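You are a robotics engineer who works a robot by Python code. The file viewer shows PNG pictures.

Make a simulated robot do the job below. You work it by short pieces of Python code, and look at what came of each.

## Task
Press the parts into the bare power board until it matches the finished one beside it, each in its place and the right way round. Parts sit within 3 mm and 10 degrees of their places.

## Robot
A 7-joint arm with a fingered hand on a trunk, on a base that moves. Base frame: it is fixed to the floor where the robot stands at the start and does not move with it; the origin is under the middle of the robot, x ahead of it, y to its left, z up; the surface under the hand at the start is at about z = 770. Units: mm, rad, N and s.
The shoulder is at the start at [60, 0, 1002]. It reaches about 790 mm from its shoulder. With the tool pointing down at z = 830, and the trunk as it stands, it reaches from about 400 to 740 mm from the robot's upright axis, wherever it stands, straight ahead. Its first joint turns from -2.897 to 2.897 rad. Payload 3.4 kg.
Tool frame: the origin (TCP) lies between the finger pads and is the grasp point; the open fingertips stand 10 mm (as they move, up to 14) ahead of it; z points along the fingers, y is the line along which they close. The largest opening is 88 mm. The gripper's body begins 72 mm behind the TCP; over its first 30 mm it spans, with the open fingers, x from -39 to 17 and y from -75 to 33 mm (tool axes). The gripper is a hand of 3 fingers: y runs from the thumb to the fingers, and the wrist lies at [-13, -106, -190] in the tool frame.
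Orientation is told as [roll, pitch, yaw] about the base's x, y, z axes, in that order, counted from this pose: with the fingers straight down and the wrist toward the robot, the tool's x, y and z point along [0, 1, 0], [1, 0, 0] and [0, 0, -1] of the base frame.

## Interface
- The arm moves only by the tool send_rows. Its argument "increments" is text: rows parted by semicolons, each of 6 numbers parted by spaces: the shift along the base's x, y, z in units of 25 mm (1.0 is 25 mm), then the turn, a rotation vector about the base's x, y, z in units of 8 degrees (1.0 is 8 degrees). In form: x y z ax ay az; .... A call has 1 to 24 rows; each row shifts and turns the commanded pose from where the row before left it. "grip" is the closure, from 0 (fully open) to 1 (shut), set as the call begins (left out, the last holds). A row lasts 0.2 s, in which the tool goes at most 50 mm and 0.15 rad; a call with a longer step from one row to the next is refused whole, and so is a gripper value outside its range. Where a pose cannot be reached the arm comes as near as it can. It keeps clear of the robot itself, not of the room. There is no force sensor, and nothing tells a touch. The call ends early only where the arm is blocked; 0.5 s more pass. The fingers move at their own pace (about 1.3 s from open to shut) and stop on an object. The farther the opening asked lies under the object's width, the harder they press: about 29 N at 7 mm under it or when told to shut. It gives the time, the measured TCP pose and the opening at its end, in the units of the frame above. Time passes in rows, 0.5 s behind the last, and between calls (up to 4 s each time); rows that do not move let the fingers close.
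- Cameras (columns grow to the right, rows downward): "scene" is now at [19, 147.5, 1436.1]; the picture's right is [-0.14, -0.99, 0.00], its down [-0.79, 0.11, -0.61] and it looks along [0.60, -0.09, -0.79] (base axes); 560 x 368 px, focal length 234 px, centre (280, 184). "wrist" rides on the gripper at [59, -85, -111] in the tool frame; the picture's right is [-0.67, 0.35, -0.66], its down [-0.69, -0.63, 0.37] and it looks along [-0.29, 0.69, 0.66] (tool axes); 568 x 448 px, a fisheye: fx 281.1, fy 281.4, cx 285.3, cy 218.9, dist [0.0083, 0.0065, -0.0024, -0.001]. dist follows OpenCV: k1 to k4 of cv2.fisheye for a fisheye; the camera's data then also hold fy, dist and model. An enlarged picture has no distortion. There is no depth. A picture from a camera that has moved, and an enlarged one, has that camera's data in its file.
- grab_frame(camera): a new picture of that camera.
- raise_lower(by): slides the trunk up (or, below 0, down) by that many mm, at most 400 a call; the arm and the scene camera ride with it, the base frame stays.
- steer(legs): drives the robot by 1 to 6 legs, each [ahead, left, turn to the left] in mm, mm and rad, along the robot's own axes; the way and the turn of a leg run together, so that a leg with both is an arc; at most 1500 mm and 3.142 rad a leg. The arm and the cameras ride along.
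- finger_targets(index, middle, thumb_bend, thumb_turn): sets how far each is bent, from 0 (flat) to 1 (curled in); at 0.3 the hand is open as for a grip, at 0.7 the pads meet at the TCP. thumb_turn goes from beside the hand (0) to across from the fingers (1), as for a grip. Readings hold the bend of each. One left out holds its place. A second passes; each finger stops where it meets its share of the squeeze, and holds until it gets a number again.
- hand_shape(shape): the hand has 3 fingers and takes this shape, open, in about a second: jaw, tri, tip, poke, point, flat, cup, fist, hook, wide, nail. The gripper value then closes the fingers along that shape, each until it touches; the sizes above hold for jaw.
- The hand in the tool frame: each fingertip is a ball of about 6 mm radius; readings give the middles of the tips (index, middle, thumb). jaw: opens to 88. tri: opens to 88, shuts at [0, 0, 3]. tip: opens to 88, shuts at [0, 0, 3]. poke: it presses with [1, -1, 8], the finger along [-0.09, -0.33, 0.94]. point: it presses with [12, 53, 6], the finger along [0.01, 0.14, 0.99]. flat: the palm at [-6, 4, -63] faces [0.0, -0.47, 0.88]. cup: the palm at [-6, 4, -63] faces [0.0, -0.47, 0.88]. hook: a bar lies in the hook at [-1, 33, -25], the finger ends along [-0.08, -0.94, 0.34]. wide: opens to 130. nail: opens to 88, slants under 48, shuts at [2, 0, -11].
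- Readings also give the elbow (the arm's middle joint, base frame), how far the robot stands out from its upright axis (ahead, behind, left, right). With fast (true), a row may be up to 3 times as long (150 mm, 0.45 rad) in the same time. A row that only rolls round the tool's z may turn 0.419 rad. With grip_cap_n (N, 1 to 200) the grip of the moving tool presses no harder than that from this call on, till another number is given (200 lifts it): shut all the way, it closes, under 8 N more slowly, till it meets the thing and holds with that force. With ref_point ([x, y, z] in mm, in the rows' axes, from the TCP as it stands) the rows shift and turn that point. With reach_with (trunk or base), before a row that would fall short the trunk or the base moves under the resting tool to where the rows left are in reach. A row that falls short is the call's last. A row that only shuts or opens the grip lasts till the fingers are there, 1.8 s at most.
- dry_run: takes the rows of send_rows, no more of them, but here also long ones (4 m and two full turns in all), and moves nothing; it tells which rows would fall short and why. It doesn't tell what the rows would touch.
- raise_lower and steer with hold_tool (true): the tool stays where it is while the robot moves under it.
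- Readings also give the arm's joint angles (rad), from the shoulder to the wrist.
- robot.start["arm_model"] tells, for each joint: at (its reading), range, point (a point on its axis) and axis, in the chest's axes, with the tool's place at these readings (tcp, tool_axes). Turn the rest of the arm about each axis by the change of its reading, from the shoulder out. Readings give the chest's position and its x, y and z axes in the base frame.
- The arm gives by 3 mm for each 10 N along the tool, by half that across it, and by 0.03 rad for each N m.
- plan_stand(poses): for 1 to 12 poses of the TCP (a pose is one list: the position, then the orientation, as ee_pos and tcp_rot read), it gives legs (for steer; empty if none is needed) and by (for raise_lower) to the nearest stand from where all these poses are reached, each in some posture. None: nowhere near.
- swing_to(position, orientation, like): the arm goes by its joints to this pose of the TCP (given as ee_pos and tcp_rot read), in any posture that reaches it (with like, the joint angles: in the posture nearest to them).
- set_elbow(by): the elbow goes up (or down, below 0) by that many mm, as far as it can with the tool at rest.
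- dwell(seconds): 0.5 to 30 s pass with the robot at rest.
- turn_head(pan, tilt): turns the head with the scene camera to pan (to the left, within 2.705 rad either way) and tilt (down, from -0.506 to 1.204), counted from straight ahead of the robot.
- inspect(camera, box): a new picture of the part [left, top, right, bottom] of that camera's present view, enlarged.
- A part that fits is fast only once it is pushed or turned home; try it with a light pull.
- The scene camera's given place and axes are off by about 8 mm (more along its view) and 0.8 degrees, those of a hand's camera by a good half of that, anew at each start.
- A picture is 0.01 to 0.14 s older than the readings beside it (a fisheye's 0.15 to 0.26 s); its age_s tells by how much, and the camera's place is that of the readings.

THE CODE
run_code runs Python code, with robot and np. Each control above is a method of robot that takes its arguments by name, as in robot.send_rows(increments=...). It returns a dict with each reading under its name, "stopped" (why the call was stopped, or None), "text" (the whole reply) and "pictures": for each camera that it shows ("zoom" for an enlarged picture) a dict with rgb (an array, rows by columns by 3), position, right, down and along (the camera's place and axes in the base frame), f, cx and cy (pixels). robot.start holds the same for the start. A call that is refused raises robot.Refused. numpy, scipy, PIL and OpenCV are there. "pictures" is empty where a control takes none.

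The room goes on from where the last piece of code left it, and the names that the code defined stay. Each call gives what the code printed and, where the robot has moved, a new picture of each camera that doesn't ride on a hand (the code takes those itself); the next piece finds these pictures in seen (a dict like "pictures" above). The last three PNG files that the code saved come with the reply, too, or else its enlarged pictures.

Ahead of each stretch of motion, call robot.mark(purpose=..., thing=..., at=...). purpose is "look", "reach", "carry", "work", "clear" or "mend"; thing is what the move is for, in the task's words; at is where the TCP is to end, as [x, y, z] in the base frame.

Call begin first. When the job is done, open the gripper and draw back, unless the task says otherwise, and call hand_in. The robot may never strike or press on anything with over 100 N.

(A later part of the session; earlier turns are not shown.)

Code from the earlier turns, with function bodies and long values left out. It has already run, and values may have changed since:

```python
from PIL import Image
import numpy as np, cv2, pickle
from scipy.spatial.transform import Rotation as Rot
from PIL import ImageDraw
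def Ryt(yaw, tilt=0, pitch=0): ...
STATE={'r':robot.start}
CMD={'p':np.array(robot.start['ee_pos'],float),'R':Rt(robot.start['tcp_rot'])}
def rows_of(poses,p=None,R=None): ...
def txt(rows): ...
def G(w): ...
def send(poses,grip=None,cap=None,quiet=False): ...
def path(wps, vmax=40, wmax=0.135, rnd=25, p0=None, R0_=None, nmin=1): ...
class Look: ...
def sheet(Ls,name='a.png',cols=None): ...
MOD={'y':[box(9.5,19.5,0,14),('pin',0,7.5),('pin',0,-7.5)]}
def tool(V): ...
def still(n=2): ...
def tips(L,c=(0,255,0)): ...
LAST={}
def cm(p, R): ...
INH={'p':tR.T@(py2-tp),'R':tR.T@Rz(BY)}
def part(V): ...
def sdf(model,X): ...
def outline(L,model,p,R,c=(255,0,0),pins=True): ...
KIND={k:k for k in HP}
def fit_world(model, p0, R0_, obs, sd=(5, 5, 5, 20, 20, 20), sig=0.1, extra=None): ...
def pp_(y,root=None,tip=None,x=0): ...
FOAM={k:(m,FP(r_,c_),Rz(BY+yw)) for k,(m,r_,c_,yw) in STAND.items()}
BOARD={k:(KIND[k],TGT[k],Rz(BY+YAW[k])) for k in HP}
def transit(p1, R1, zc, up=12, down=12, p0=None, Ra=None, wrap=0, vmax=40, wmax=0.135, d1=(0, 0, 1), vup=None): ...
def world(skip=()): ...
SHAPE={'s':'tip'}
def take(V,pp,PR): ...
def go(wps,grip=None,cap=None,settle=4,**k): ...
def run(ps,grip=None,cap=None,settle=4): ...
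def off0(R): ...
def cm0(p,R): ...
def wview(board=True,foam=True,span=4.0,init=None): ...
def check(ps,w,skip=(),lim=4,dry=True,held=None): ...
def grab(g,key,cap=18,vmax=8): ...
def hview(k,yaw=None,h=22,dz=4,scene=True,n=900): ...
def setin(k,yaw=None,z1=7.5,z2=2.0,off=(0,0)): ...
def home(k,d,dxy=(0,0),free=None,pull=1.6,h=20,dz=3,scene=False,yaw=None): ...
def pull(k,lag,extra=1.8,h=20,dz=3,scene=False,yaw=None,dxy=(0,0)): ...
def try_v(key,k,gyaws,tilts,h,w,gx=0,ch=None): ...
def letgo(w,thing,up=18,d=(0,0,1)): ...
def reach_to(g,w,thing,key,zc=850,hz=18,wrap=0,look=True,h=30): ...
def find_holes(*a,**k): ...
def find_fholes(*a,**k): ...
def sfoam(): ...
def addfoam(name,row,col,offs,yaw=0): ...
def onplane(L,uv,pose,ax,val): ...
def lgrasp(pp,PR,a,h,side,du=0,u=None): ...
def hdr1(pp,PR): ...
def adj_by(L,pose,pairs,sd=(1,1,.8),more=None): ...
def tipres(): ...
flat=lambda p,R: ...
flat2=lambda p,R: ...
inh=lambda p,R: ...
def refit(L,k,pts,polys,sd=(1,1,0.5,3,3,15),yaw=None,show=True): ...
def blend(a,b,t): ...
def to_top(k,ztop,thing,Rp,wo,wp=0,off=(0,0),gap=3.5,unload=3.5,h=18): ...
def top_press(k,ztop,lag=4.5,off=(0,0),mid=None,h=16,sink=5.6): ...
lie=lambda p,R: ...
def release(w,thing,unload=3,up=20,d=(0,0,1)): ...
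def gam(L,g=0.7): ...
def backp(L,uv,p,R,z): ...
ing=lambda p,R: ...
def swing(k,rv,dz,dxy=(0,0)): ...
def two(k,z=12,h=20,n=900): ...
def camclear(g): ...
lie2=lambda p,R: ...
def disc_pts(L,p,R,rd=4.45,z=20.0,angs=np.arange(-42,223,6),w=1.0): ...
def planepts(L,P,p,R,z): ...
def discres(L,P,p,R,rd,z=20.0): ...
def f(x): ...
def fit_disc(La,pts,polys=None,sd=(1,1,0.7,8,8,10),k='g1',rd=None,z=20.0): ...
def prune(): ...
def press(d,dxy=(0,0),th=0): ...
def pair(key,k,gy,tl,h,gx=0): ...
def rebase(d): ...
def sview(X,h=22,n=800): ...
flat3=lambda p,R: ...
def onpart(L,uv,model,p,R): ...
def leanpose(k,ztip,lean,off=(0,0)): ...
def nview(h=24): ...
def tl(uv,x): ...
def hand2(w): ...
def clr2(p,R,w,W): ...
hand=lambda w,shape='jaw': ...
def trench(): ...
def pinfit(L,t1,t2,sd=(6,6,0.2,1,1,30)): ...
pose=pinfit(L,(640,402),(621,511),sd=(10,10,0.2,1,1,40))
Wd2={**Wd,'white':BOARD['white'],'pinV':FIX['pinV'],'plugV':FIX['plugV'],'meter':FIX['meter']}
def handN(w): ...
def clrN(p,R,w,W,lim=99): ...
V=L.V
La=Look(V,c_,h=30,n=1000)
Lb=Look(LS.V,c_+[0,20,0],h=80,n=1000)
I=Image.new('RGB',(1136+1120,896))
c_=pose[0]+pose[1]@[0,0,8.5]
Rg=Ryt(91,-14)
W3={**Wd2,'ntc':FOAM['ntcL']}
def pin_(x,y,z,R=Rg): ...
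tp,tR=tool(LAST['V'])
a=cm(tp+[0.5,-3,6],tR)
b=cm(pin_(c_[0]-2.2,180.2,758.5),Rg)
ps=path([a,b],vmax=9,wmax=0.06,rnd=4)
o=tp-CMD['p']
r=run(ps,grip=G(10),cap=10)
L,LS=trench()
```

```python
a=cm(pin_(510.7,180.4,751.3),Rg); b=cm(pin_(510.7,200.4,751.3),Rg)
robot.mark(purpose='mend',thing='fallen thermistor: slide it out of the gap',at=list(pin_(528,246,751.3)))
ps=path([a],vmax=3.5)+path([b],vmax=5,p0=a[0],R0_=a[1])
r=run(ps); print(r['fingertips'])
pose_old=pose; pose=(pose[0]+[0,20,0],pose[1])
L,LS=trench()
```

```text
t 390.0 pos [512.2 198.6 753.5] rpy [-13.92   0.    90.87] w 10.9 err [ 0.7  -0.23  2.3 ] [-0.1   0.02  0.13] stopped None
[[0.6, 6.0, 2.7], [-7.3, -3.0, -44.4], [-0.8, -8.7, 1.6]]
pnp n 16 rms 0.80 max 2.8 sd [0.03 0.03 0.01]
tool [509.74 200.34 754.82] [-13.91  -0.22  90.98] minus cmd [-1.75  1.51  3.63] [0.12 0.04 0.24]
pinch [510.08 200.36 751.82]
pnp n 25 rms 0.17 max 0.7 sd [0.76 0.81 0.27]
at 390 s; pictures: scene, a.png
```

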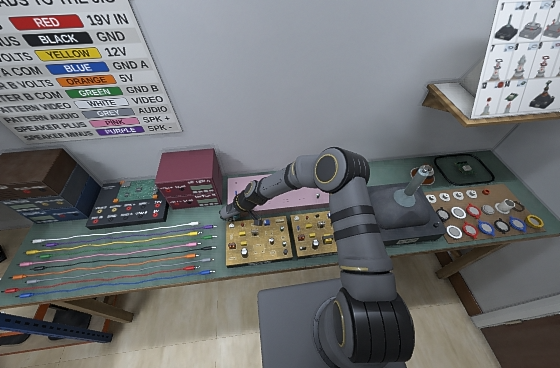

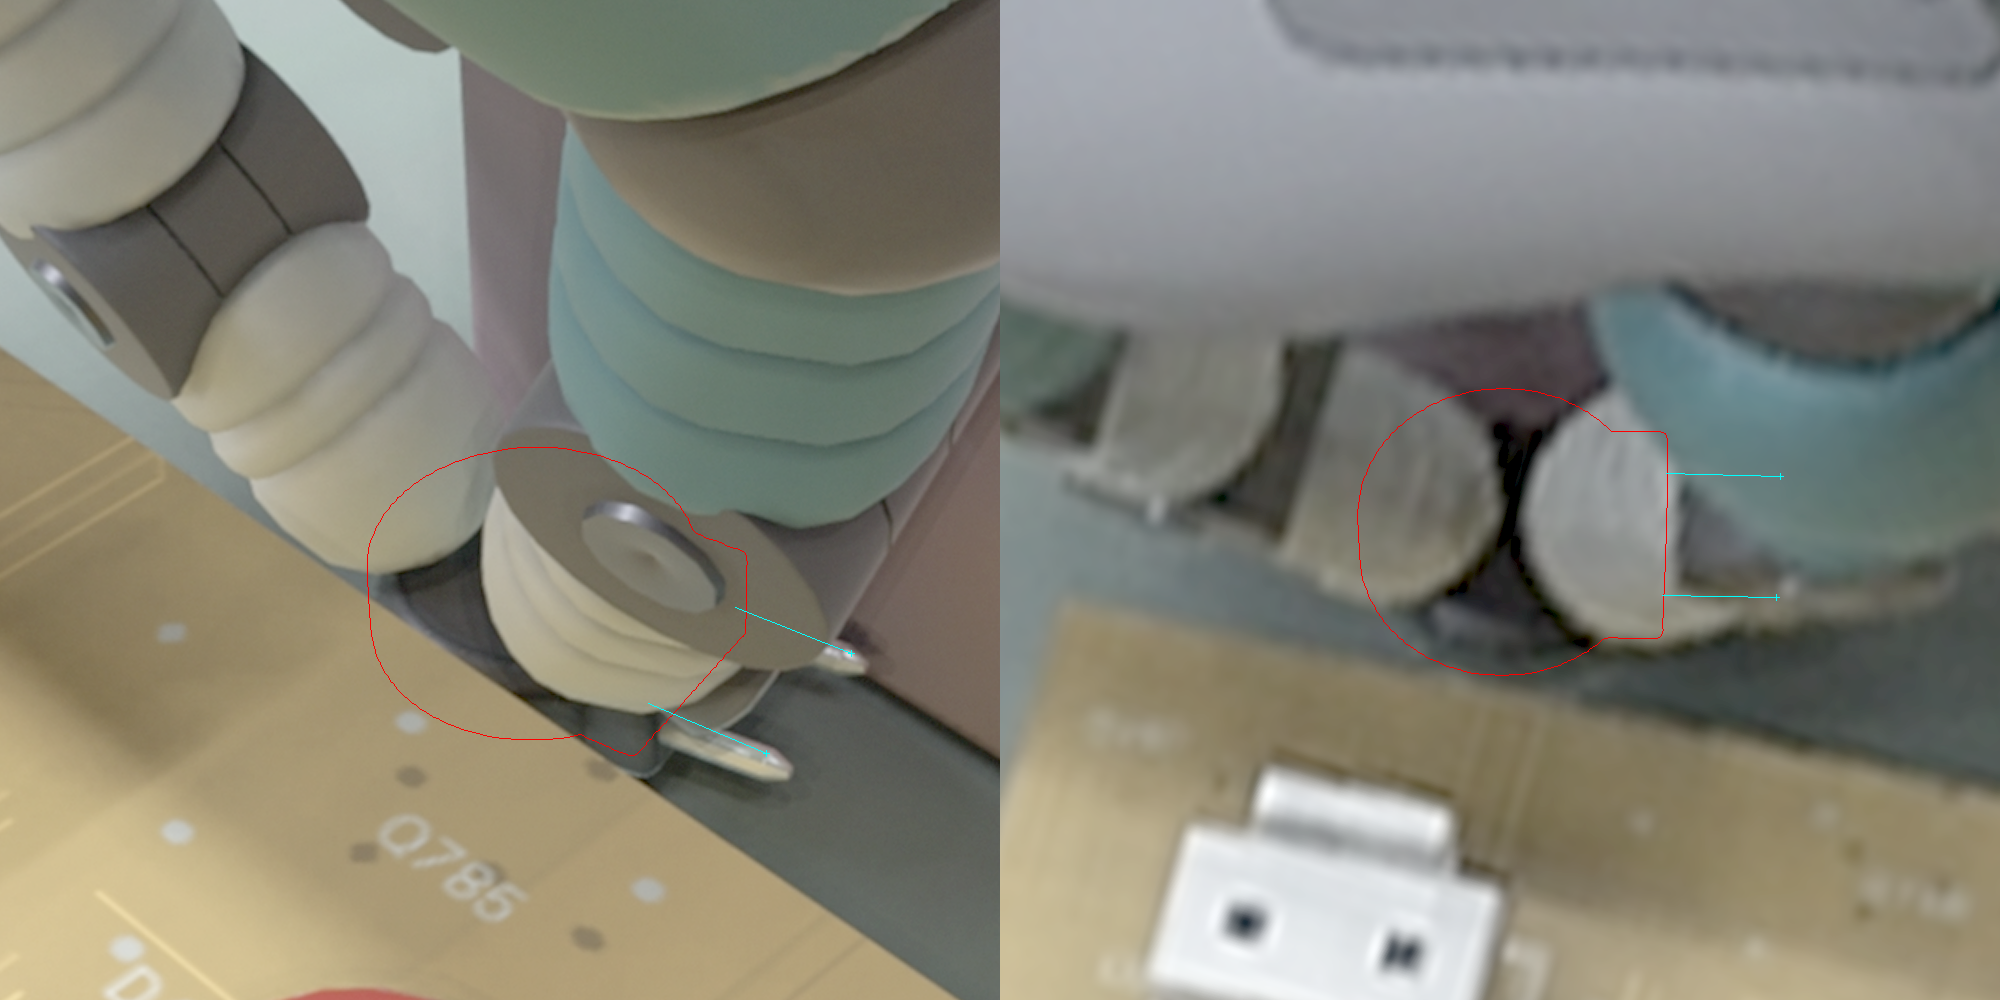

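```python
a=cm(pin_(510.2,231,751.8),Rg); b=cm(pin_(527.8,247,751.8),Rg)
ps=path([a,b],vmax=7,rnd=6)
o=tool(LAST['V'])[0]-CMD['p']
print([min(clr2(p+o,R,3,Wd2).items(),key=lambda t:t[1]) for p,R in ps])
r=run(ps); print(r['fingertips'])
pose=(pose[0]+[17.6,45.6,0],pose[1])
L,LS=trench()
```

```text
[('foam', 2.0), ('foam', 2.3), ('foam', 2.4), ('foam', 2.7), ('foam', 3.8), ('foam', 3.1), ('foam', 0.7), ('foam', 0.6), ('foam', 2.8), ('foam', 4.4)]
t 393.3 pos [530.7 245.5 753.5] rpy [-13.98   0.11  90.87] w 8.2 err [1.48 0.02 2.32] [0.   0.05 0.11] stopped None
[[-0.3, 10.8, 3.8], [-7.4, -3.8, -40.1], [-0.2, -10.9, 2.9]]
pnp n 4 rms 0.27 max 0.5 sd [0.19 0.21 0.1 ]
tool [527.74 248.11 755.48] [-13.96   0.08  90.91] minus cmd [-1.47  2.63  4.3 ] [0.04 0.07 0.15]
pinch [528.08 248.11 752.47]
pnp n 24 rms 0.15 max 0.4 sd [0.97 0.96 0.31]
at 393 s; pictures: scene, a.png
```

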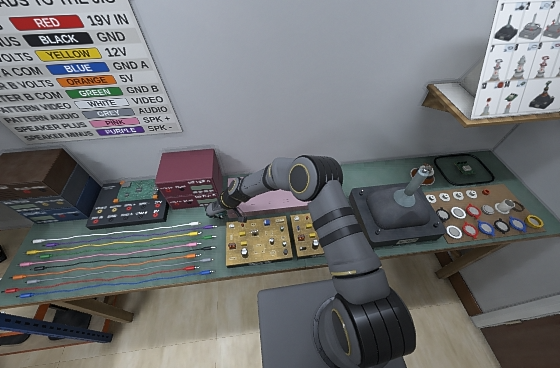

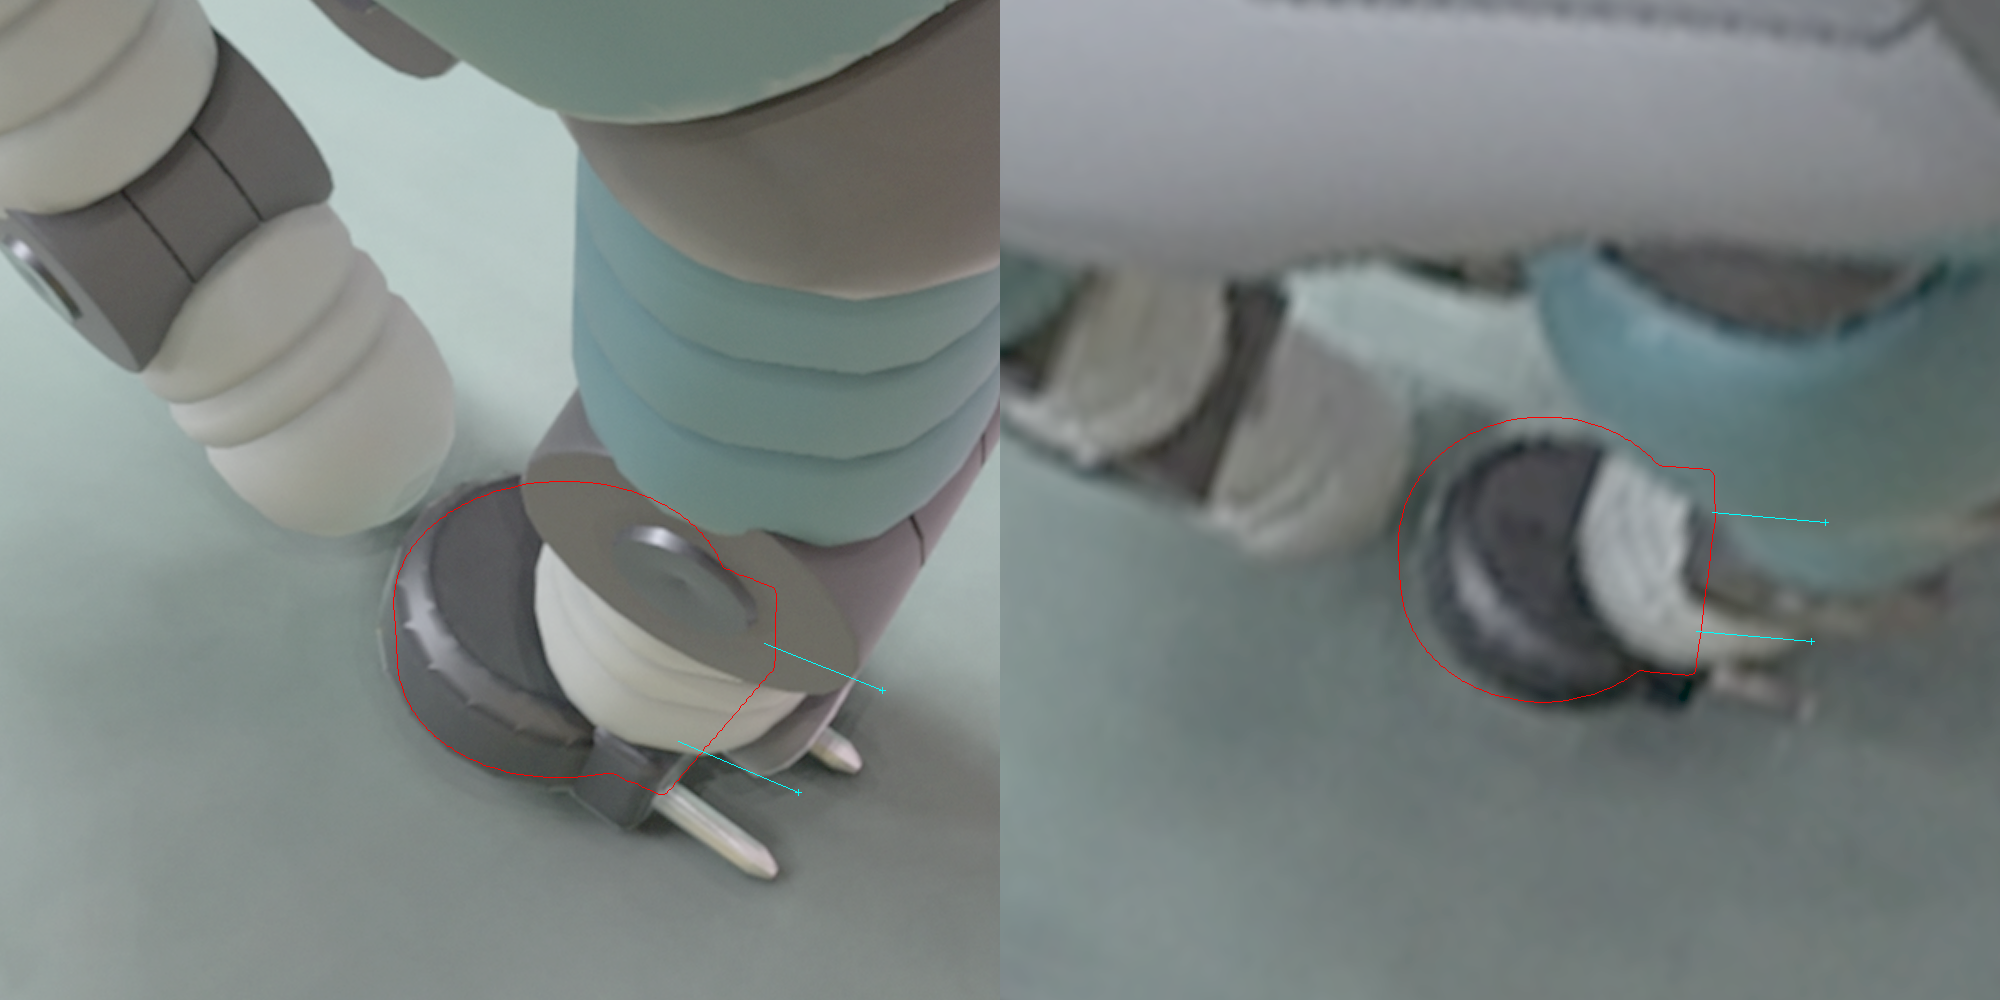

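```python
Rm=Ryt(35,0)
p1=np.array([520,240,797.])
ps=transit(*cm0(p1,Rm),790,up=10,down=2,vup=5)
Wn={**Wd2,**{k:v for k,v in world(['ntcL']).items()}}
print([min(clr2(p+off0(R),R,10,Wn).items(),key=lambda t:t[1]) for p,R in ps])
print(clr2(p1,Rm,88,Wd2))
print(robot.dry_run(increments=txt(rows_of(ps)))['text'][:200])
```

```text
[('foam', 4.8), ('foam', 9.3), ('foam', 14.8), ('foam', 17.3), ('foam', 18.7), ('foam', 19.7), ('foam', 20.9), ('foam', 22.1), ('foam', 23.3), ('foam', 22.9)]
{'board': 15.5, 'foam': 37.5, 'relay': 121.2, 'fuse': 42.9, 'white': 7.3, 'pinV': 57.2, 'plugV': 67.9, 'meter': 21.1}
every row is in reach
fingertips at the last pose, as now bent (base frame): [[531.0, 244.0, 792.0], [523.0, 230.0, 836.0], [513.0, 232.0, 793.0]]
at 393 s; pictures: scene
```

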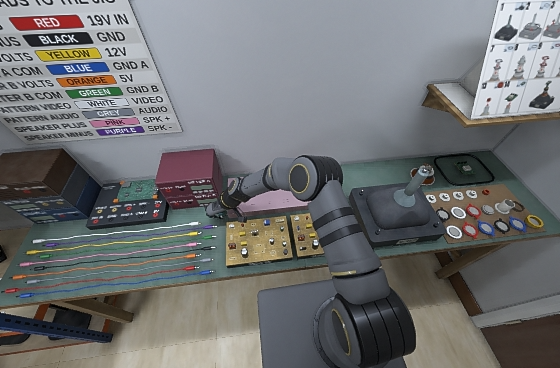

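```python
p1=np.array([523,243,800.]); ps=transit(*cm0(p1,Rm),792,up=10,down=2,vup=5)
robot.mark(purpose='mend',thing='fallen thermistor: pick it up from the bench',at=[529,245,737])
run(ps,settle=0)
r=robot.hand_shape(shape='nail'); STATE['r']=r; SHAPE['s']='nail'; print(r['fingertips'])
V=wview(); c_=pose[0]+pose[1]@[0,0,8.5]
L=Look(V,c_,h=18,n=1000); L.im=gam(L,0.6); L.d=ImageDraw.Draw(L.im); outline(L,MOD['ntc'],*pose)
LS=sview(c_,22,1000); LS.im=gam(LS,0.6); LS.d=ImageDraw.Draw(LS.im); outline(LS,MOD['ntc'],*pose); sheet([L,LS])
```

```text
t 395.8 pos [524.6 242.4 799. ] rpy [ 0.06  0.11 34.89] w 8.3 err [0.82 0.62 1.72] [-0.02  0.13 -0.11] stopped None
[[0.7, 47.9, 2.0], [-7.4, -3.8, -40.1], [0.2, -48.1, 1.7]]
pnp n 16 rms 0.41 max 1.0 sd [0.07 0.07 0.06]
tool [521.51 243.35 800.97] [ 0.06  0.05 34.87] minus cmd [-2.27  1.57  3.69] [ 0.02  0.07 -0.13]
pnp n 18 rms 0.13 max 0.3 sd [1.12 1.04 0.44]
at 397 s; pictures: scene, a.png
```

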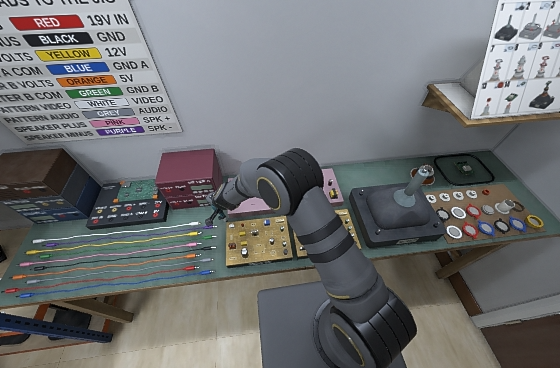

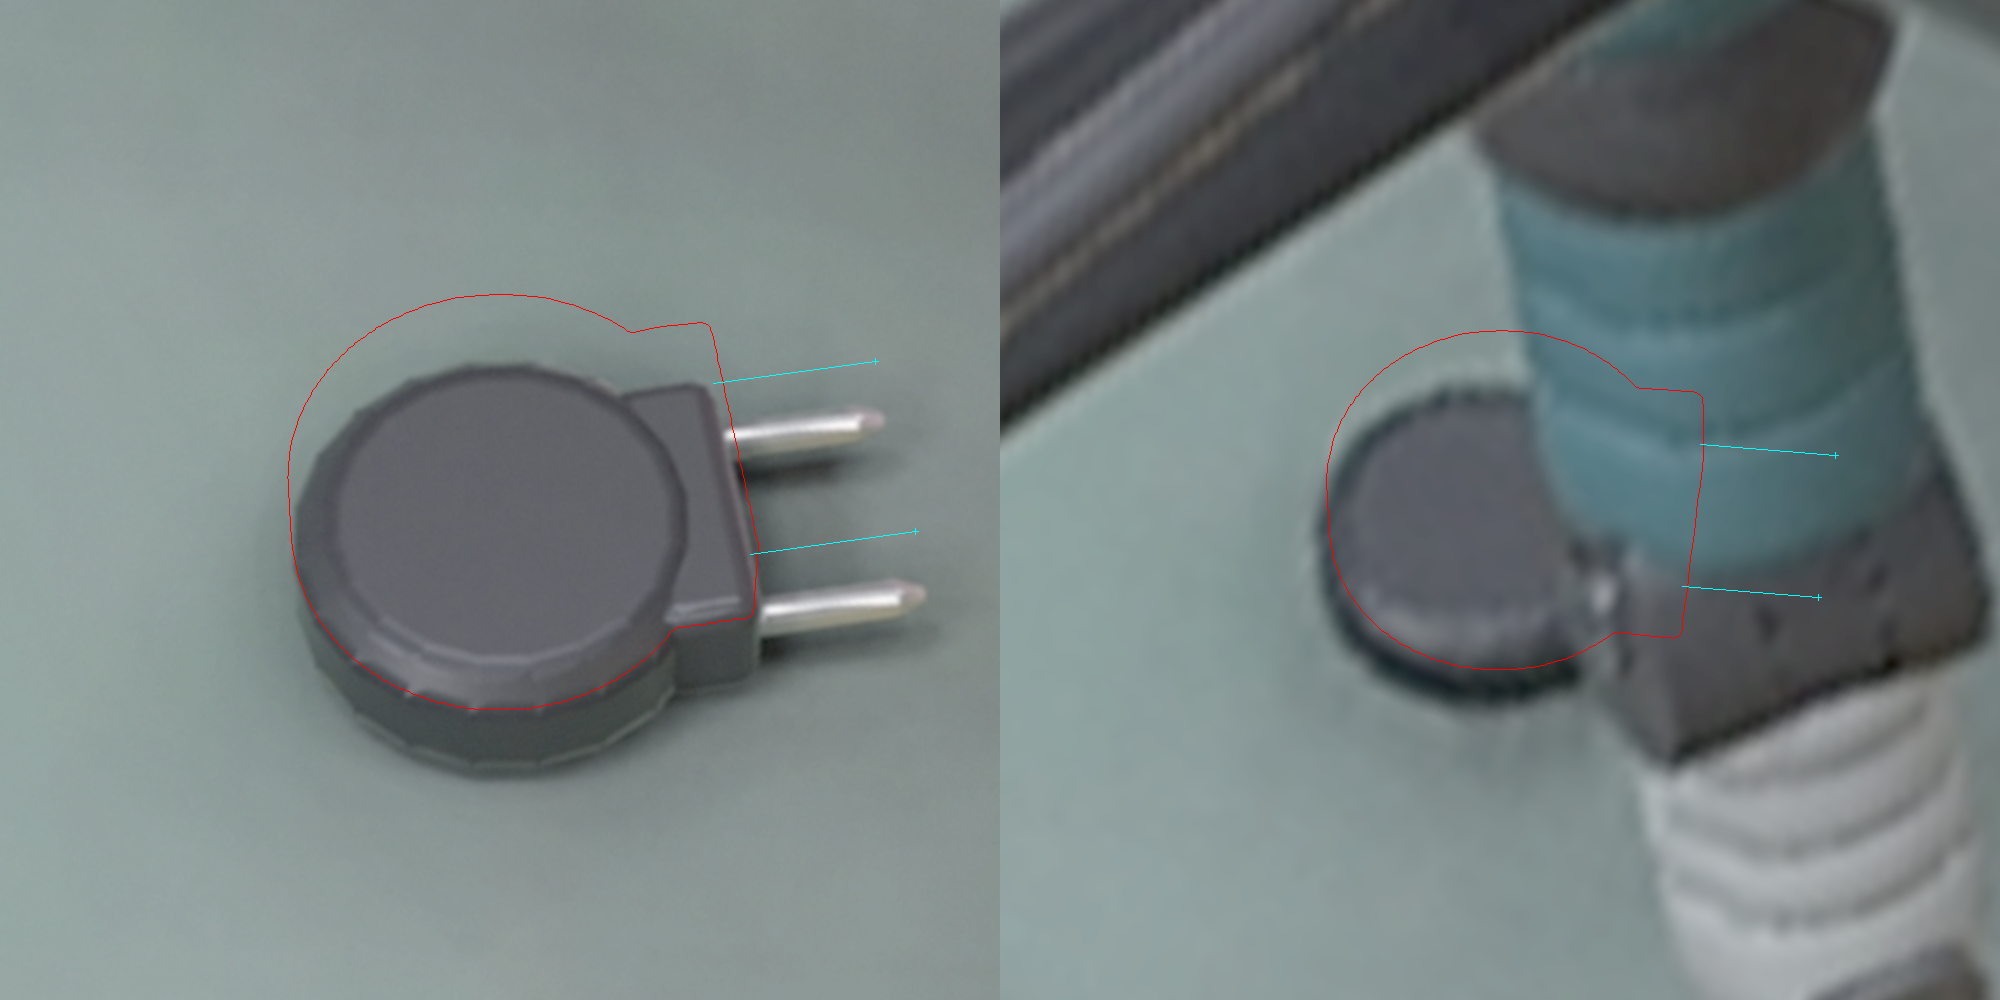

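```python
ys=[L.uv(pose[0]+pose[1]@[0,s*3.75,-6])[0] for s in (1,-1)]; print(ys)
s=1 if ys[0][1]<ys[1][1] else -1
pts=pp_(3.75*s,root=(724,441),tip=(886,419))+pp_(-3.75*s,root=(760,620),tip=(928,593))
polys=[[(600,385),(535,364),(470,364),(410,381),(355,411),(313,460),(296,520),(298,600),(315,660),(358,722),(410,758),(470,779),(545,778),(605,758),(655,722)]]
pose=fit_world(MOD['ntc'],*pose,[(L,pts,polys)],sd=(6,6,0.2,1,1,30))
c_=pose[0]+pose[1]@[0,0,8.5]; hd=np.degrees(np.arctan2(-pose[1][1,2],-pose[1][0,2])); print(c_,hd)
FOAM['ntcL']=('ntc',)+tuple(pose)
L.reset(); outline(L,MOD['ntc'],*pose); sheet([L])
for yw in (hd+90,hd+95,hd+100,hd+110):
    R=Ryt(yw,0); p=np.r_[c_[:2],741.8+5.3]-R@[1.3,-0.3,-10.4]
    print(round(yw),p,clrN(p,R,26,Wd2,25))
print(robot.dry_run(increments=txt(rows_of([cm(p,Ryt(hd+90,0))])))['text'][:100])
```

```text
[array([875.78, 362.09]), array([915.97, 532.42])]
p [529.   237.72 744.77] z [-0.21  0.98 -0.03] y [0.98 0.21 0.  ] rms 0.56 sd [0.12 0.03 0.19 0.74 0.72 0.48]
[527.24 246.04 744.56] -77.98684919065421
12 [527.8  244.83 736.7 ] {'board': 11.5, 'foam': 18.6, 'pinV': 9.1, 'meter': 13.9}
17 [527.9  244.88 736.7 ] {'board': 8.4, 'foam': 19.1, 'white': 24.0, 'pinV': 11.9, 'meter': 15.1}
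22 [528.   244.94 736.7 ] {'board': 5.7, 'foam': 19.7, 'white': 22.3, 'pinV': 14.5, 'meter': 16.7}
32 [528.18 245.09 736.7 ] {'board': 2.0, 'foam': 15.6, 'white': 20.7, 'pinV': 19.3, 'meter': 20.6}
every row is in reach
fingertips at the last pose, as now bent (base frame): [[579.0, 253.0, 732.0],
at 397 s; pictures: scene, a.png
```

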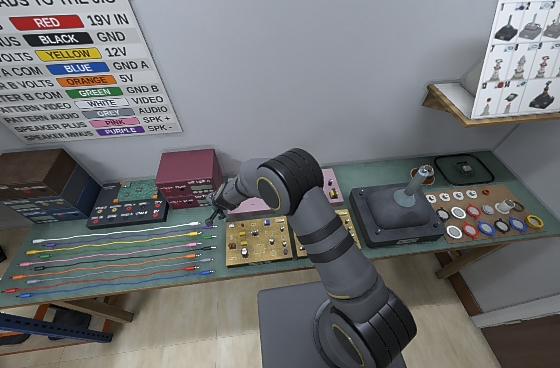

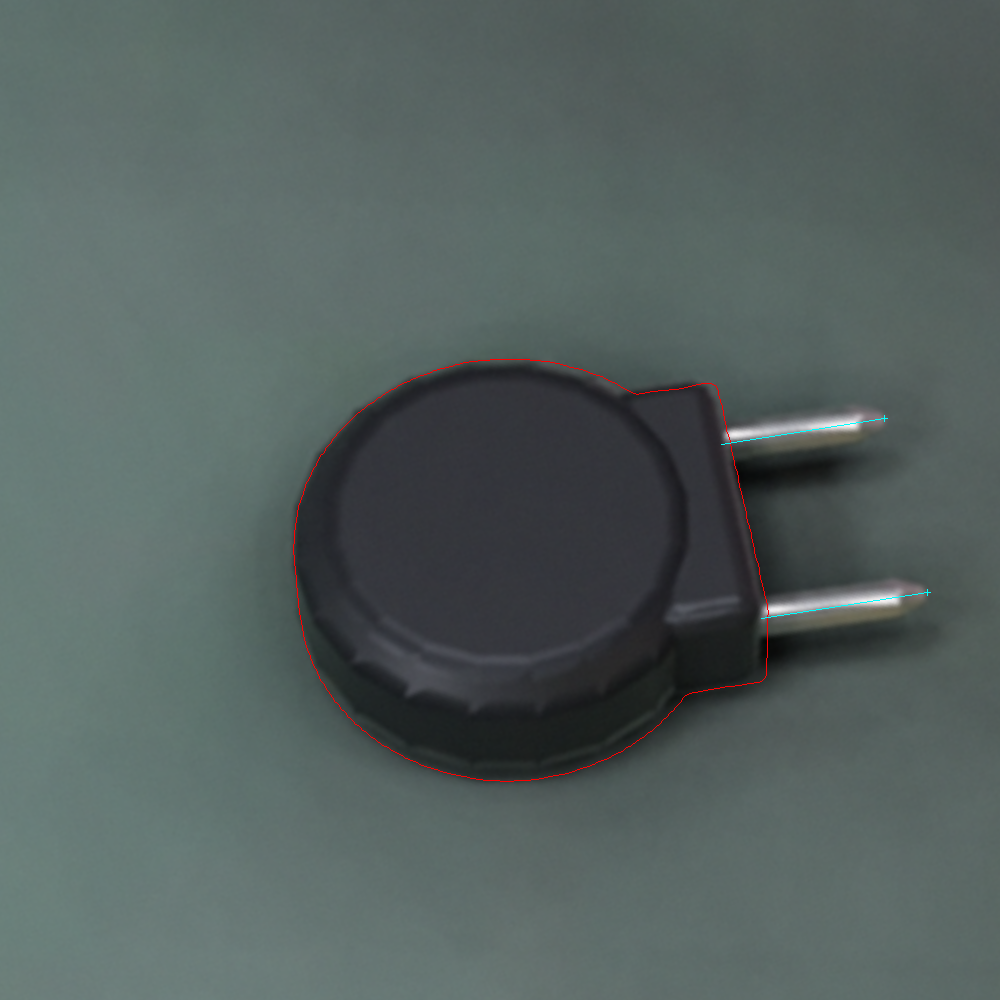

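```python
Rn=Ryt(hd+90,0); pg=np.r_[c_[:2],741.8+5.3]-Rn@[1.3,-0.3,-10.4]
a=cm(pg+[-1,0,50],Ryt(hd+94,0)); b=cm(pg+[0,0,8],Rn)
ps=path([a],vmax=5.5,wmax=0.09)[:-1]; ps+=path([b],vmax=12,p0=ps[-1][0],R0_=ps[-1][1])
print([round(p[2]) for p,R in ps])
r=run(ps,grip=G(26)); print(r['fingertips'])
V=wview(); tp,tR=tool(V); mid=(V.tips[0]+V.tips[2])/2; print('mid',tp+tR@mid,'disc',c_)
L=Look(V,c_+[0,0,4],h=24,n=1000); L.im=gam(L,0.6); L.d=ImageDraw.Draw(L.im); outline(L,MOD['ntc'],*pose); tips(L)
LS=sview(c_+[0,0,4],30,1000); LS.im=gam(LS,0.6); LS.d=ImageDraw.Draw(LS.im); outline(LS,MOD['ntc'],*pose); sheet([L,LS])
```

```text
[796, 793, 790, 787, 784, 780, 772, 763, 753, 745, 741]
t 399.7 pos [531.8 242.5 742.5] rpy [-0.34  0.23 12.15] w 26.0 err [ 1.73 -0.76  1.49] [-0.36  0.22  0.  ] stopped None
[[0.9, 19.2, -10.4], [-7.4, -3.8, -40.1], [1.4, -19.9, -10.8]]
pnp n 13 rms 0.41 max 1.4 sd [0.05 0.07 0.07]
tool [528.53 245.22 744.5 ] [-0.23  0.11 12.27] minus cmd [-1.54  1.96  3.5 ] [-0.23  0.13  0.12]
mid [527.96 246.32 755.1 ] disc [527.24 246.04 744.56]
pnp n 24 rms 0.20 max 0.7 sd [0.69 0.85 0.25]
at 400 s; pictures: scene, a.png
```

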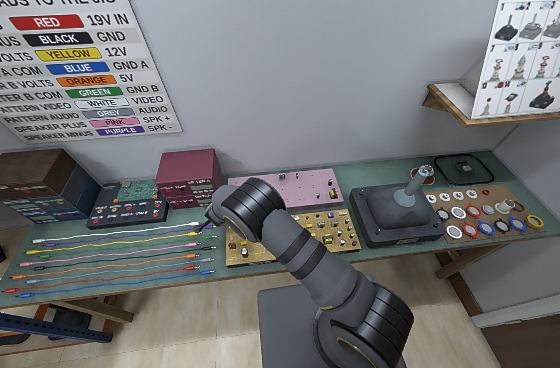

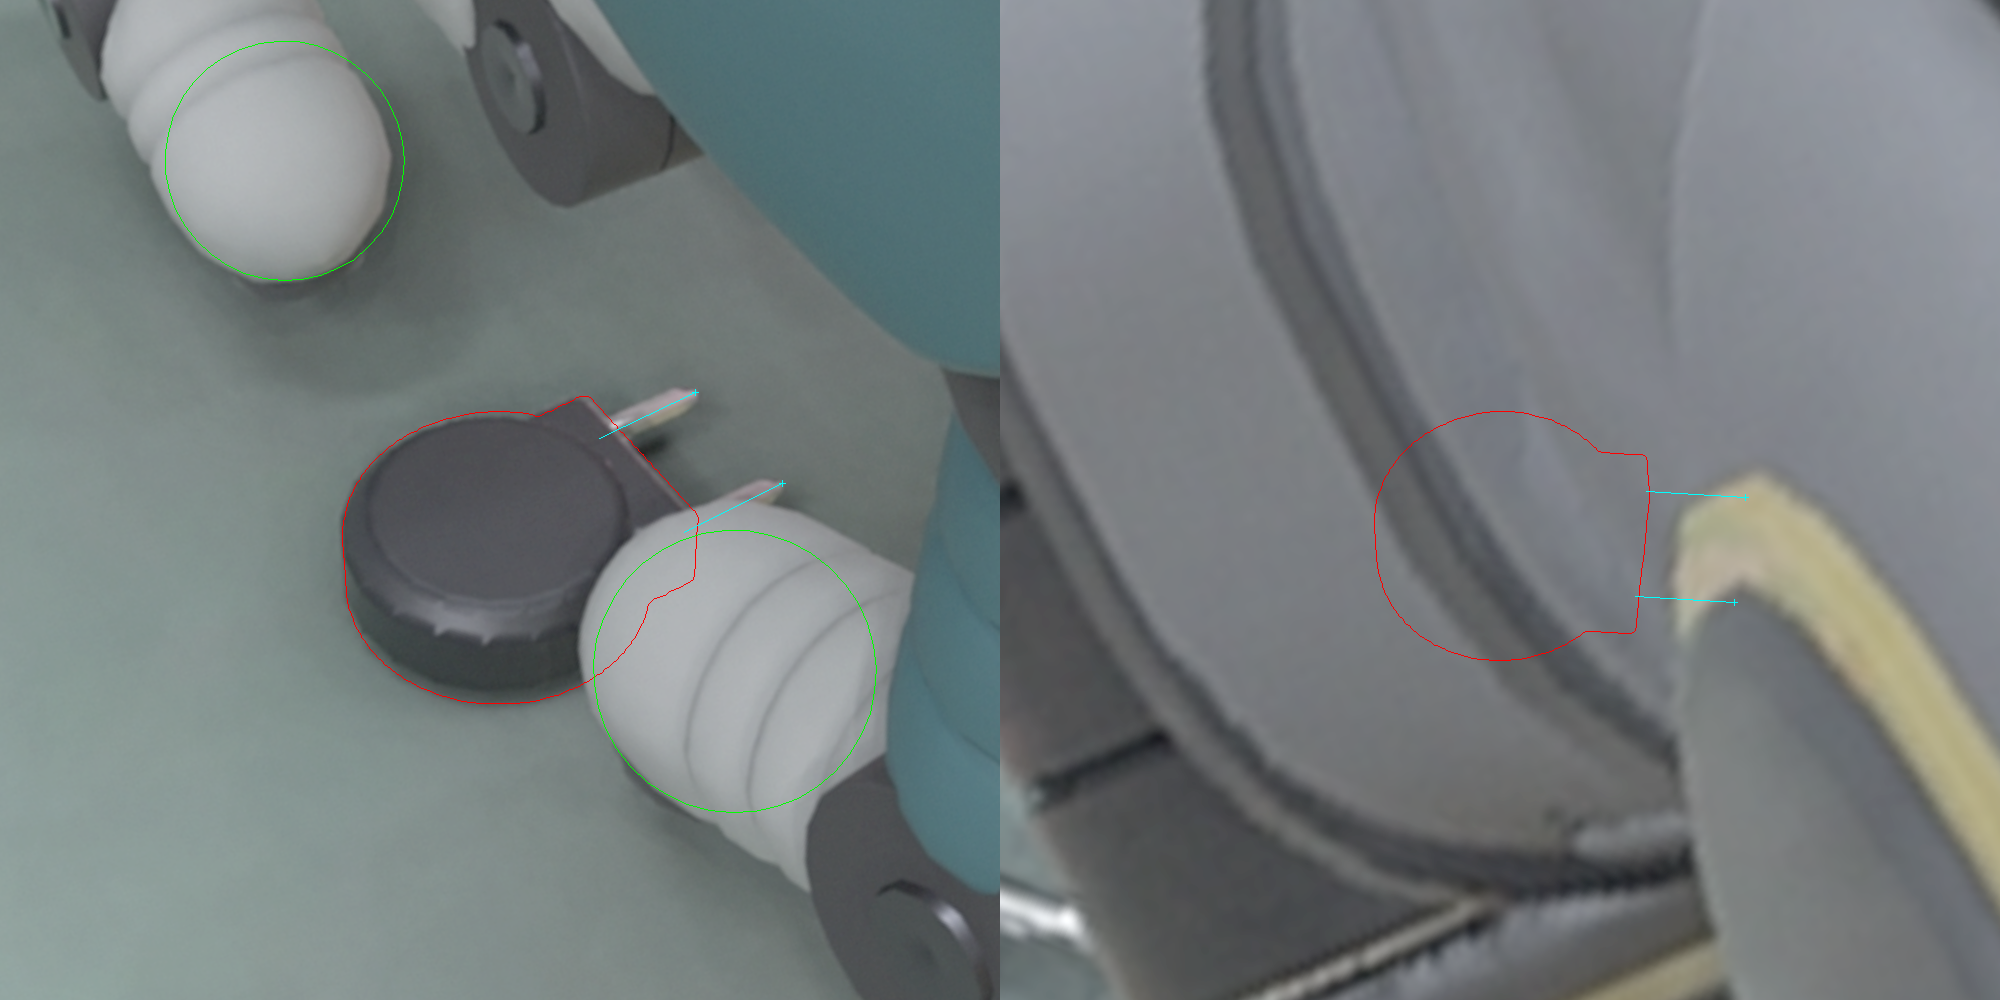

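```python
pg=np.r_[c_[:2],741.8+5.3]+0.2*(-pose[1][:,2])-Rn@[1.15,-0.35,-10.6]
go([cm(pg,Rn)],vmax=4,settle=1)
send(still(1),grip=1,cap=5,quiet=True); r=send(still(6)); print(r['fingertips'],r['bend'])
V=wview(); tp,tR=tool(V); mid=(V.tips[0]+V.tips[2])/2; print('mid',tp+tR@mid,'disc',c_)
L=Look(V,c_+[0,0,1],h=18,n=1000); L.im=gam(L,0.6); L.d=ImageDraw.Draw(L.im); outline(L,MOD['ntc'],*pose); tips(L); sheet([L])
```

```text
t 400.9 pos [531.8 243.3 736. ] rpy [ 0.11 -0.11 11.75] w 26.5 err [2.4  0.47 2.99] [-0.09  0.04 -0.15] stopped None
t 403.4 pos [531.2 241.7 736.4] rpy [ 0.11  0.   11.75] w 9.5 err [ 1.8  -1.13  3.39] [-0.12  0.15 -0.14] stopped None
[[3.4, 9.3, -11.2], [-7.0, -2.6, -46.8], [2.0, -13.2, -12.1]] [0.74, 0.99, 0.5, 1.0]
pnp n 13 rms 0.37 max 1.4 sd [0.05 0.06 0.07]
tool [528.11 244.19 737.16] [ 0.11 -0.12 11.8 ] minus cmd [-1.29  1.36  4.15] [-0.09  0.03 -0.09]
mid [525.63 246.41 748.81] disc [527.24 246.04 744.56]
at 403 s; pictures: scene, a.png
```

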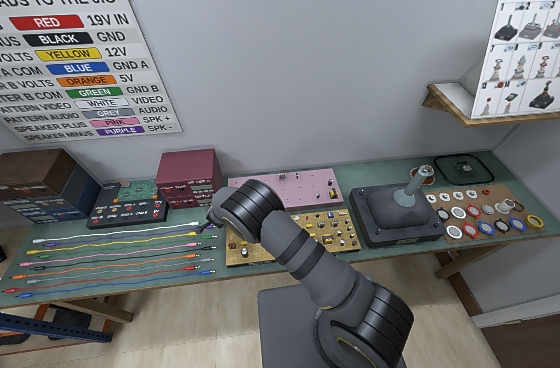

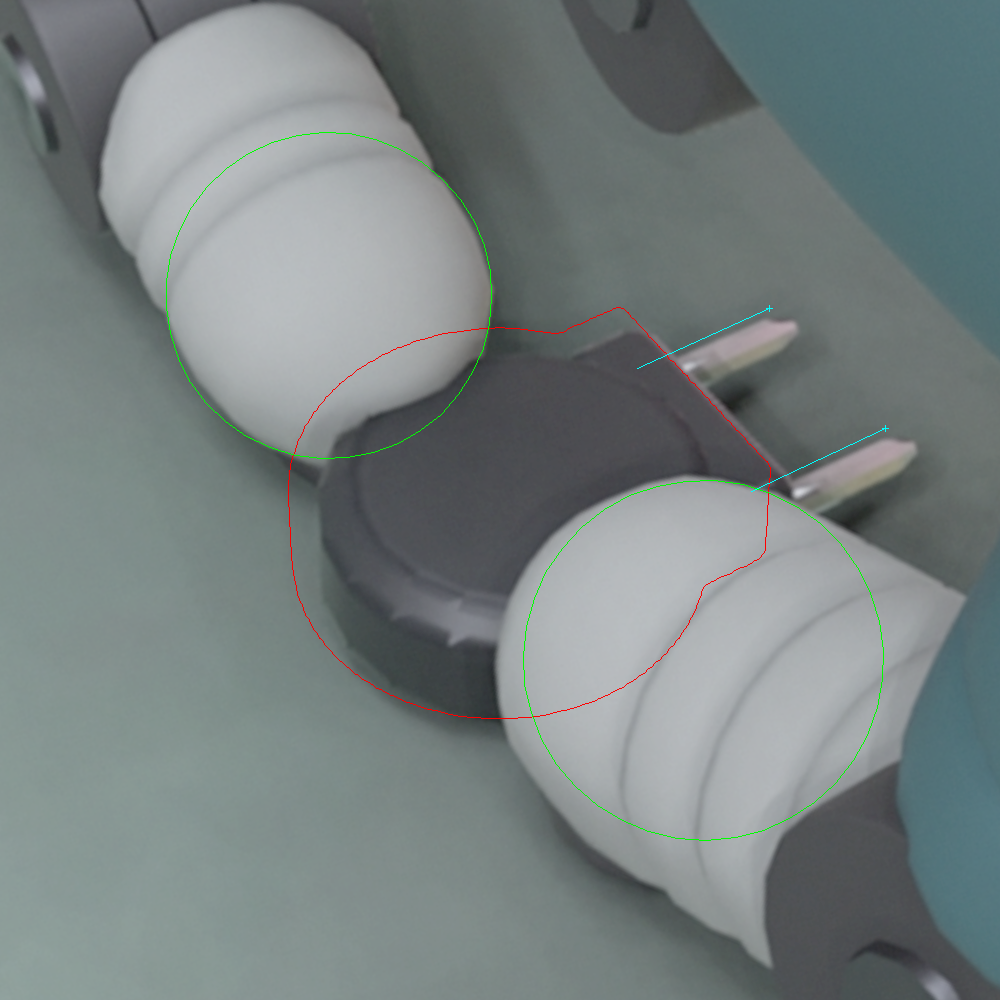

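```python
def pinfit2(L,t1,t2,r1=None,r2=None,polys=None,sd=(3,3,0.2,1,1,20),base=None):
    base=pose if base is None else base
    ys=[L.uv(base[0]+base[1]@[0,s*3.75,-6])[0] for s in (1,-1)]
    s=1 if np.linalg.norm(ys[0]-t1)+np.linalg.norm(ys[1]-t2)<np.linalg.norm(ys[1]-t1)+np.linalg.norm(ys[0]-t2) else -1
    q=fit_world(MOD['ntc'],*base,[(L,pp_(3.75*s,root=r1,tip=t1)+pp_(-3.75*s,root=r2,tip=t2),polys)],sd=sd)
    print('centre',q[0]+q[1]@[0,0,8.5],'heading',np.degrees(np.arctan2(-q[1][1,2],-q[1][0,2]))); return q
pose=pinfit2(L,(798,326),(917,447)); take(V,*pose)
robot.mark(purpose='mend',thing='fallen thermistor: carry it to the top of the yellow capacitor for a better grip',at=[430,162,784])
r=go([(CMD['p']+[0,0,13],CMD['R'])],vmax=5); print(r['fingertips'],r['bend'])
V=wview(); pp,PR=part(V)
L=Look(V,pp+PR@[0,0,7],h=18,n=1000); L.im=gam(L,0.6); L.d=ImageDraw.Draw(L.im); outline(L,MOD['ntc'],pp,PR); tips(L); sheet([L])
```

```text
p [527.73 237.03 744.77] z [-0.22  0.98 -0.03] y [0.98 0.22 0.  ] rms 0.18 sd [0.25 0.14 0.2  1.   0.86 1.19]
centre [525.89 245.33 744.56] heading -77.51159727341853
in hand [-6.91 -1.82 -7.62]
t 405.3 pos [529.7 241.3 747.7] rpy [ 0.11  0.   11.75] w 9.4 err [ 0.3  -1.53  1.69] [-0.12  0.15 -0.14] stopped None
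[[3.4, 9.3, -11.2], [-6.4, -3.0, -44.9], [2.1, -13.1, -11.7]] [0.74, 0.97, 0.5, 1.0]
pnp n 14 rms 0.43 max 1.6 sd [0.05 0.07 0.07]
tool [528.01 244.63 748.94] [ 0.09 -0.09 11.81] minus cmd [-1.38  1.8   2.94] [-0.12  0.06 -0.08]
at 405 s; pictures: scene, a.png
```

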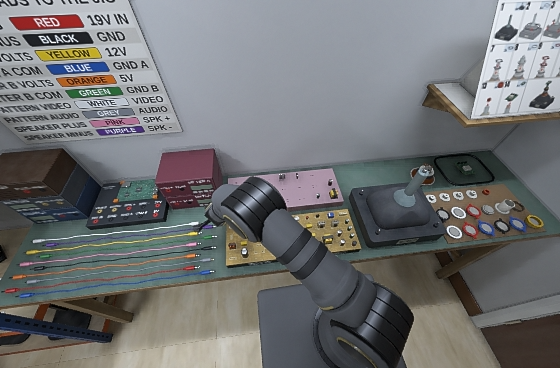

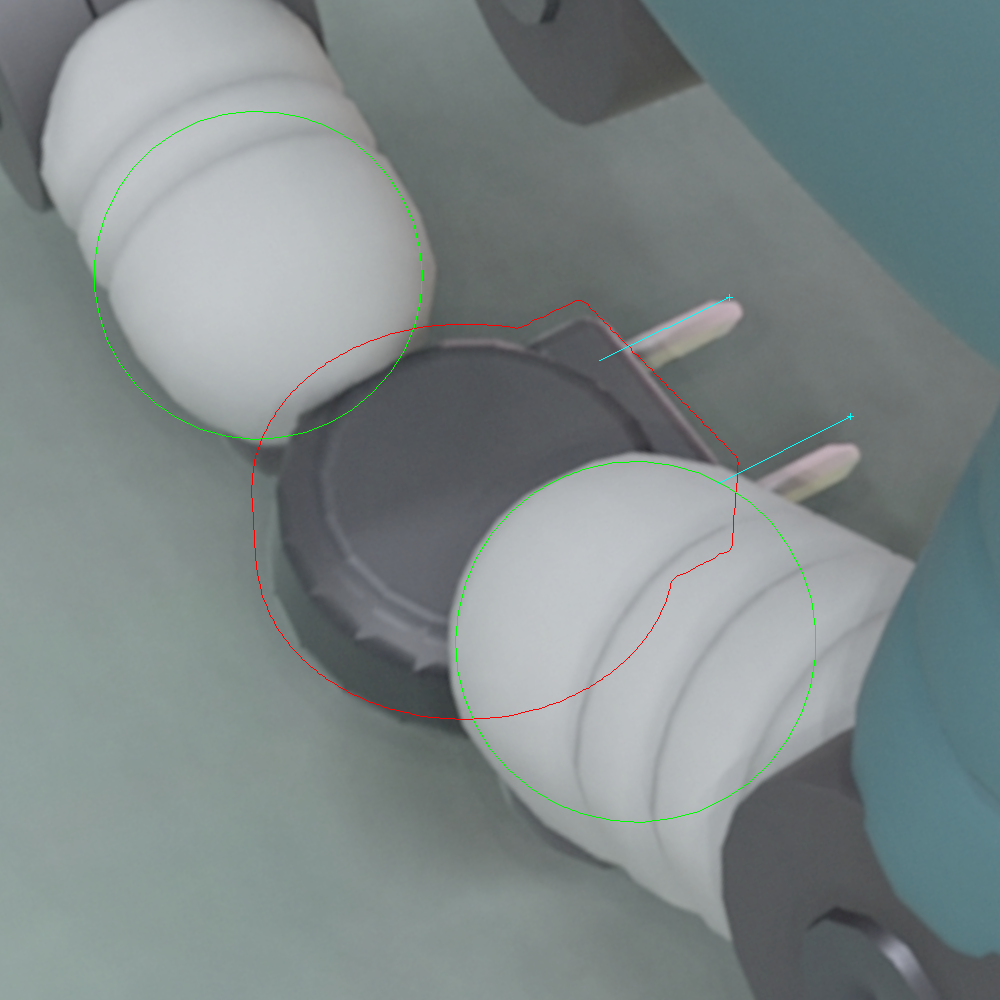

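```python
polys=[[(410,349),(450,340),(500,343)],[(282,475),(277,540),(276,590),(300,650),(345,692),(400,718),(450,728)]]
q=pinfit2(L,(742,311),(859,451),polys=polys,sd=(1.5,1.5,1,10,10,5),base=(pp,PR)); take(V,*q)
print(np.degrees(Rot.from_matrix(q[1]@PR.T).as_rotvec()))
L.reset(); L.im=gam(L,0.6); L.d=ImageDraw.Draw(L.im); outline(L,MOD['ntc'],*q); sheet([L])
print(MOD[KIND['y1']],BOARD['y1'])
# lying pose on top of y1
def lie(c,hd):
    t=-np.array([np.cos(np.radians(hd)),np.sin(np.radians(hd)),0]); x=np.array([0,0,1.]); R=np.c_[x,np.cross(t,x),t]; return np.array(c)-8.5*t,R
print(pose[1],lie([0,0,0],-78)[1])
```

```text
p [527.46 236.9  755.5 ] z [-0.24  0.97  0.03] y [0.96 0.23 0.17] rms 0.58 sd [0.57 0.26 0.65 1.17 1.5  0.86]
centre [525.41 245.14 755.78] heading -76.04832832113257
in hand [-7.45 -2.12 -6.57]
[ 5.43 -8.46  1.41]
[('box', 10, 19.8, 0, 16.1, 0, 0, 1.0), ('pin', 0, 7.5), ('pin', 0, -7.5)] ('y', array([430.28, 161.75, 771.97]), array([[ 1.  ,  0.01,  0.  ],
       [-0.01,  1.  , -0.  ],
       [-0.  ,  0.  ,  1.  ]]))
[[-0.01  0.98 -0.22]
 [ 0.02  0.22  0.98]
 [ 1.    0.   -0.03]] [[ 0.    0.98 -0.21]
 [ 0.    0.21  0.98]
 [ 1.   -0.   -0.  ]]
at 405 s; pictures: a.png
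```

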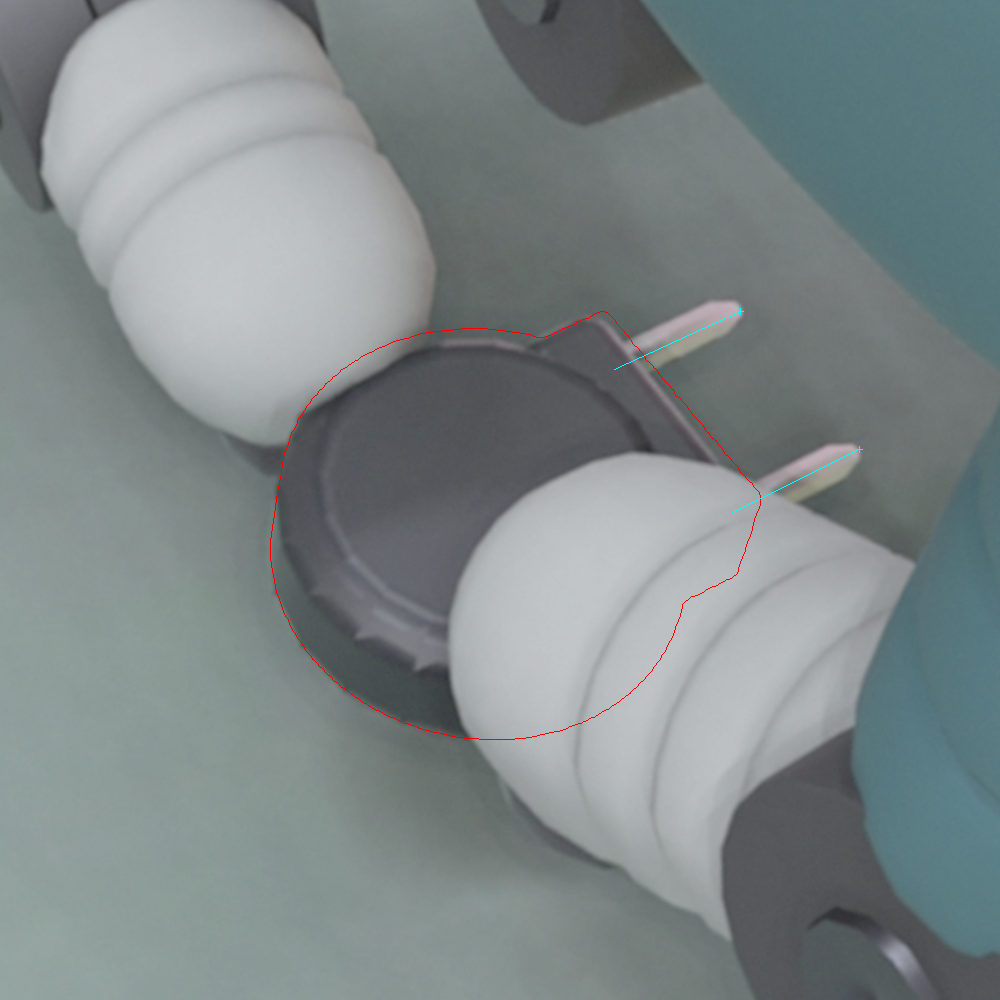

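```python
cin=INH['p']+INH['R']@[0,0,8.5]
Rp=Ryt(-0.75-2,0); CT=np.array([430.3,162.4,788.1+3])
pt=CT-Rp@cin
ps=transit(*cm0(pt+[0,0,3.2],Rp),799,up=34,down=5,vmax=22,vup=8)
Wn={**Wd2,**world(['ntcL'])}
for p,R in ps:
    pt_=p+off0(R); X=pt_+R@cin
    print(X.round(),min(clrN(pt_,R,11,Wn).items(),key=lambda t:t[1]),round(min(sdf(MOD[m],((X-pp)@PR)[None]).min() for m,pp,PR in Wn.values()),1))
print(robot.dry_run(increments=txt(rows_of(ps)))['text'][:60])
```

```text
[526. 245. 765.] ('board', 16.8) 23.5
[526. 245. 782.] ('meter', 17.3) 33.6
[520. 239. 799.] ('meter', 23.4) 35.4
[505. 226. 805.] ('white', 25.5) 35.1
[489. 213. 808.] ('white', 21.3) 29.5
[473. 199. 809.] ('white', 20.8) 22.8
[458. 186. 808.] ('white', 21.1) 26.1
[442. 173. 806.] ('By1', 15.8) 20.0
[432. 164. 802.] ('By1', 11.8) 14.1
[430. 162. 794.] ('By1', 4.6) 6.2
every row is in reach
fingertips at the last pose, as now be
at 405 s; pictures: scene
```

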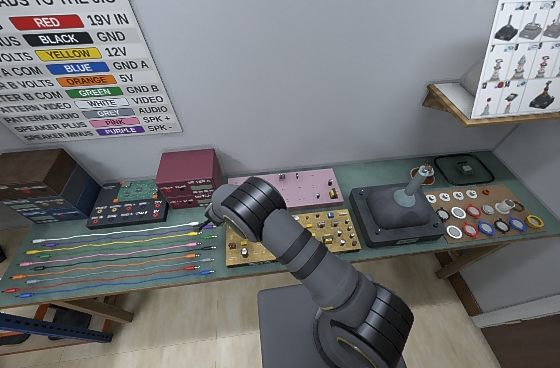

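```python
r=run(ps); print(r['fingertips'],r['bend'])
V=wview(foam=False); pp,PR=part(V); print('centre',pp+PR@[0,0,8.5],CT)
L=Look(V,pp+PR@[0,0,7],h=20,n=1000); L.im=gam(L,0.7); L.d=ImageDraw.Draw(L.im); outline(L,MOD['ntc'],pp,PR); outline(L,MOD['y'],*BOARD['y1'][1:],(0,0,255),False); sheet([L])
```

```text
t 408.2 pos [434.6 159.7 785.2] rpy [ 0.11  0.29 -2.58] w 9.4 err [ 0.93 -0.32  0.46] [0.13 0.28 0.17] stopped None
[[3.4, 9.3, -11.2], [-6.4, -3.0, -44.9], [2.1, -13.1, -11.7]] [0.74, 0.97, 0.5, 1.0]
pnp n 9 rms 0.25 max 0.6 sd [0.09 0.1  0.05]
tool [432.1  161.02 787.52] [ 0.1   0.19 -2.57] minus cmd [-1.57  1.    2.78] [0.11 0.19 0.18]
centre [429.74 162.16 794.37] [430.3 162.4 791.1]
at 408 s; pictures: scene, a.png
```

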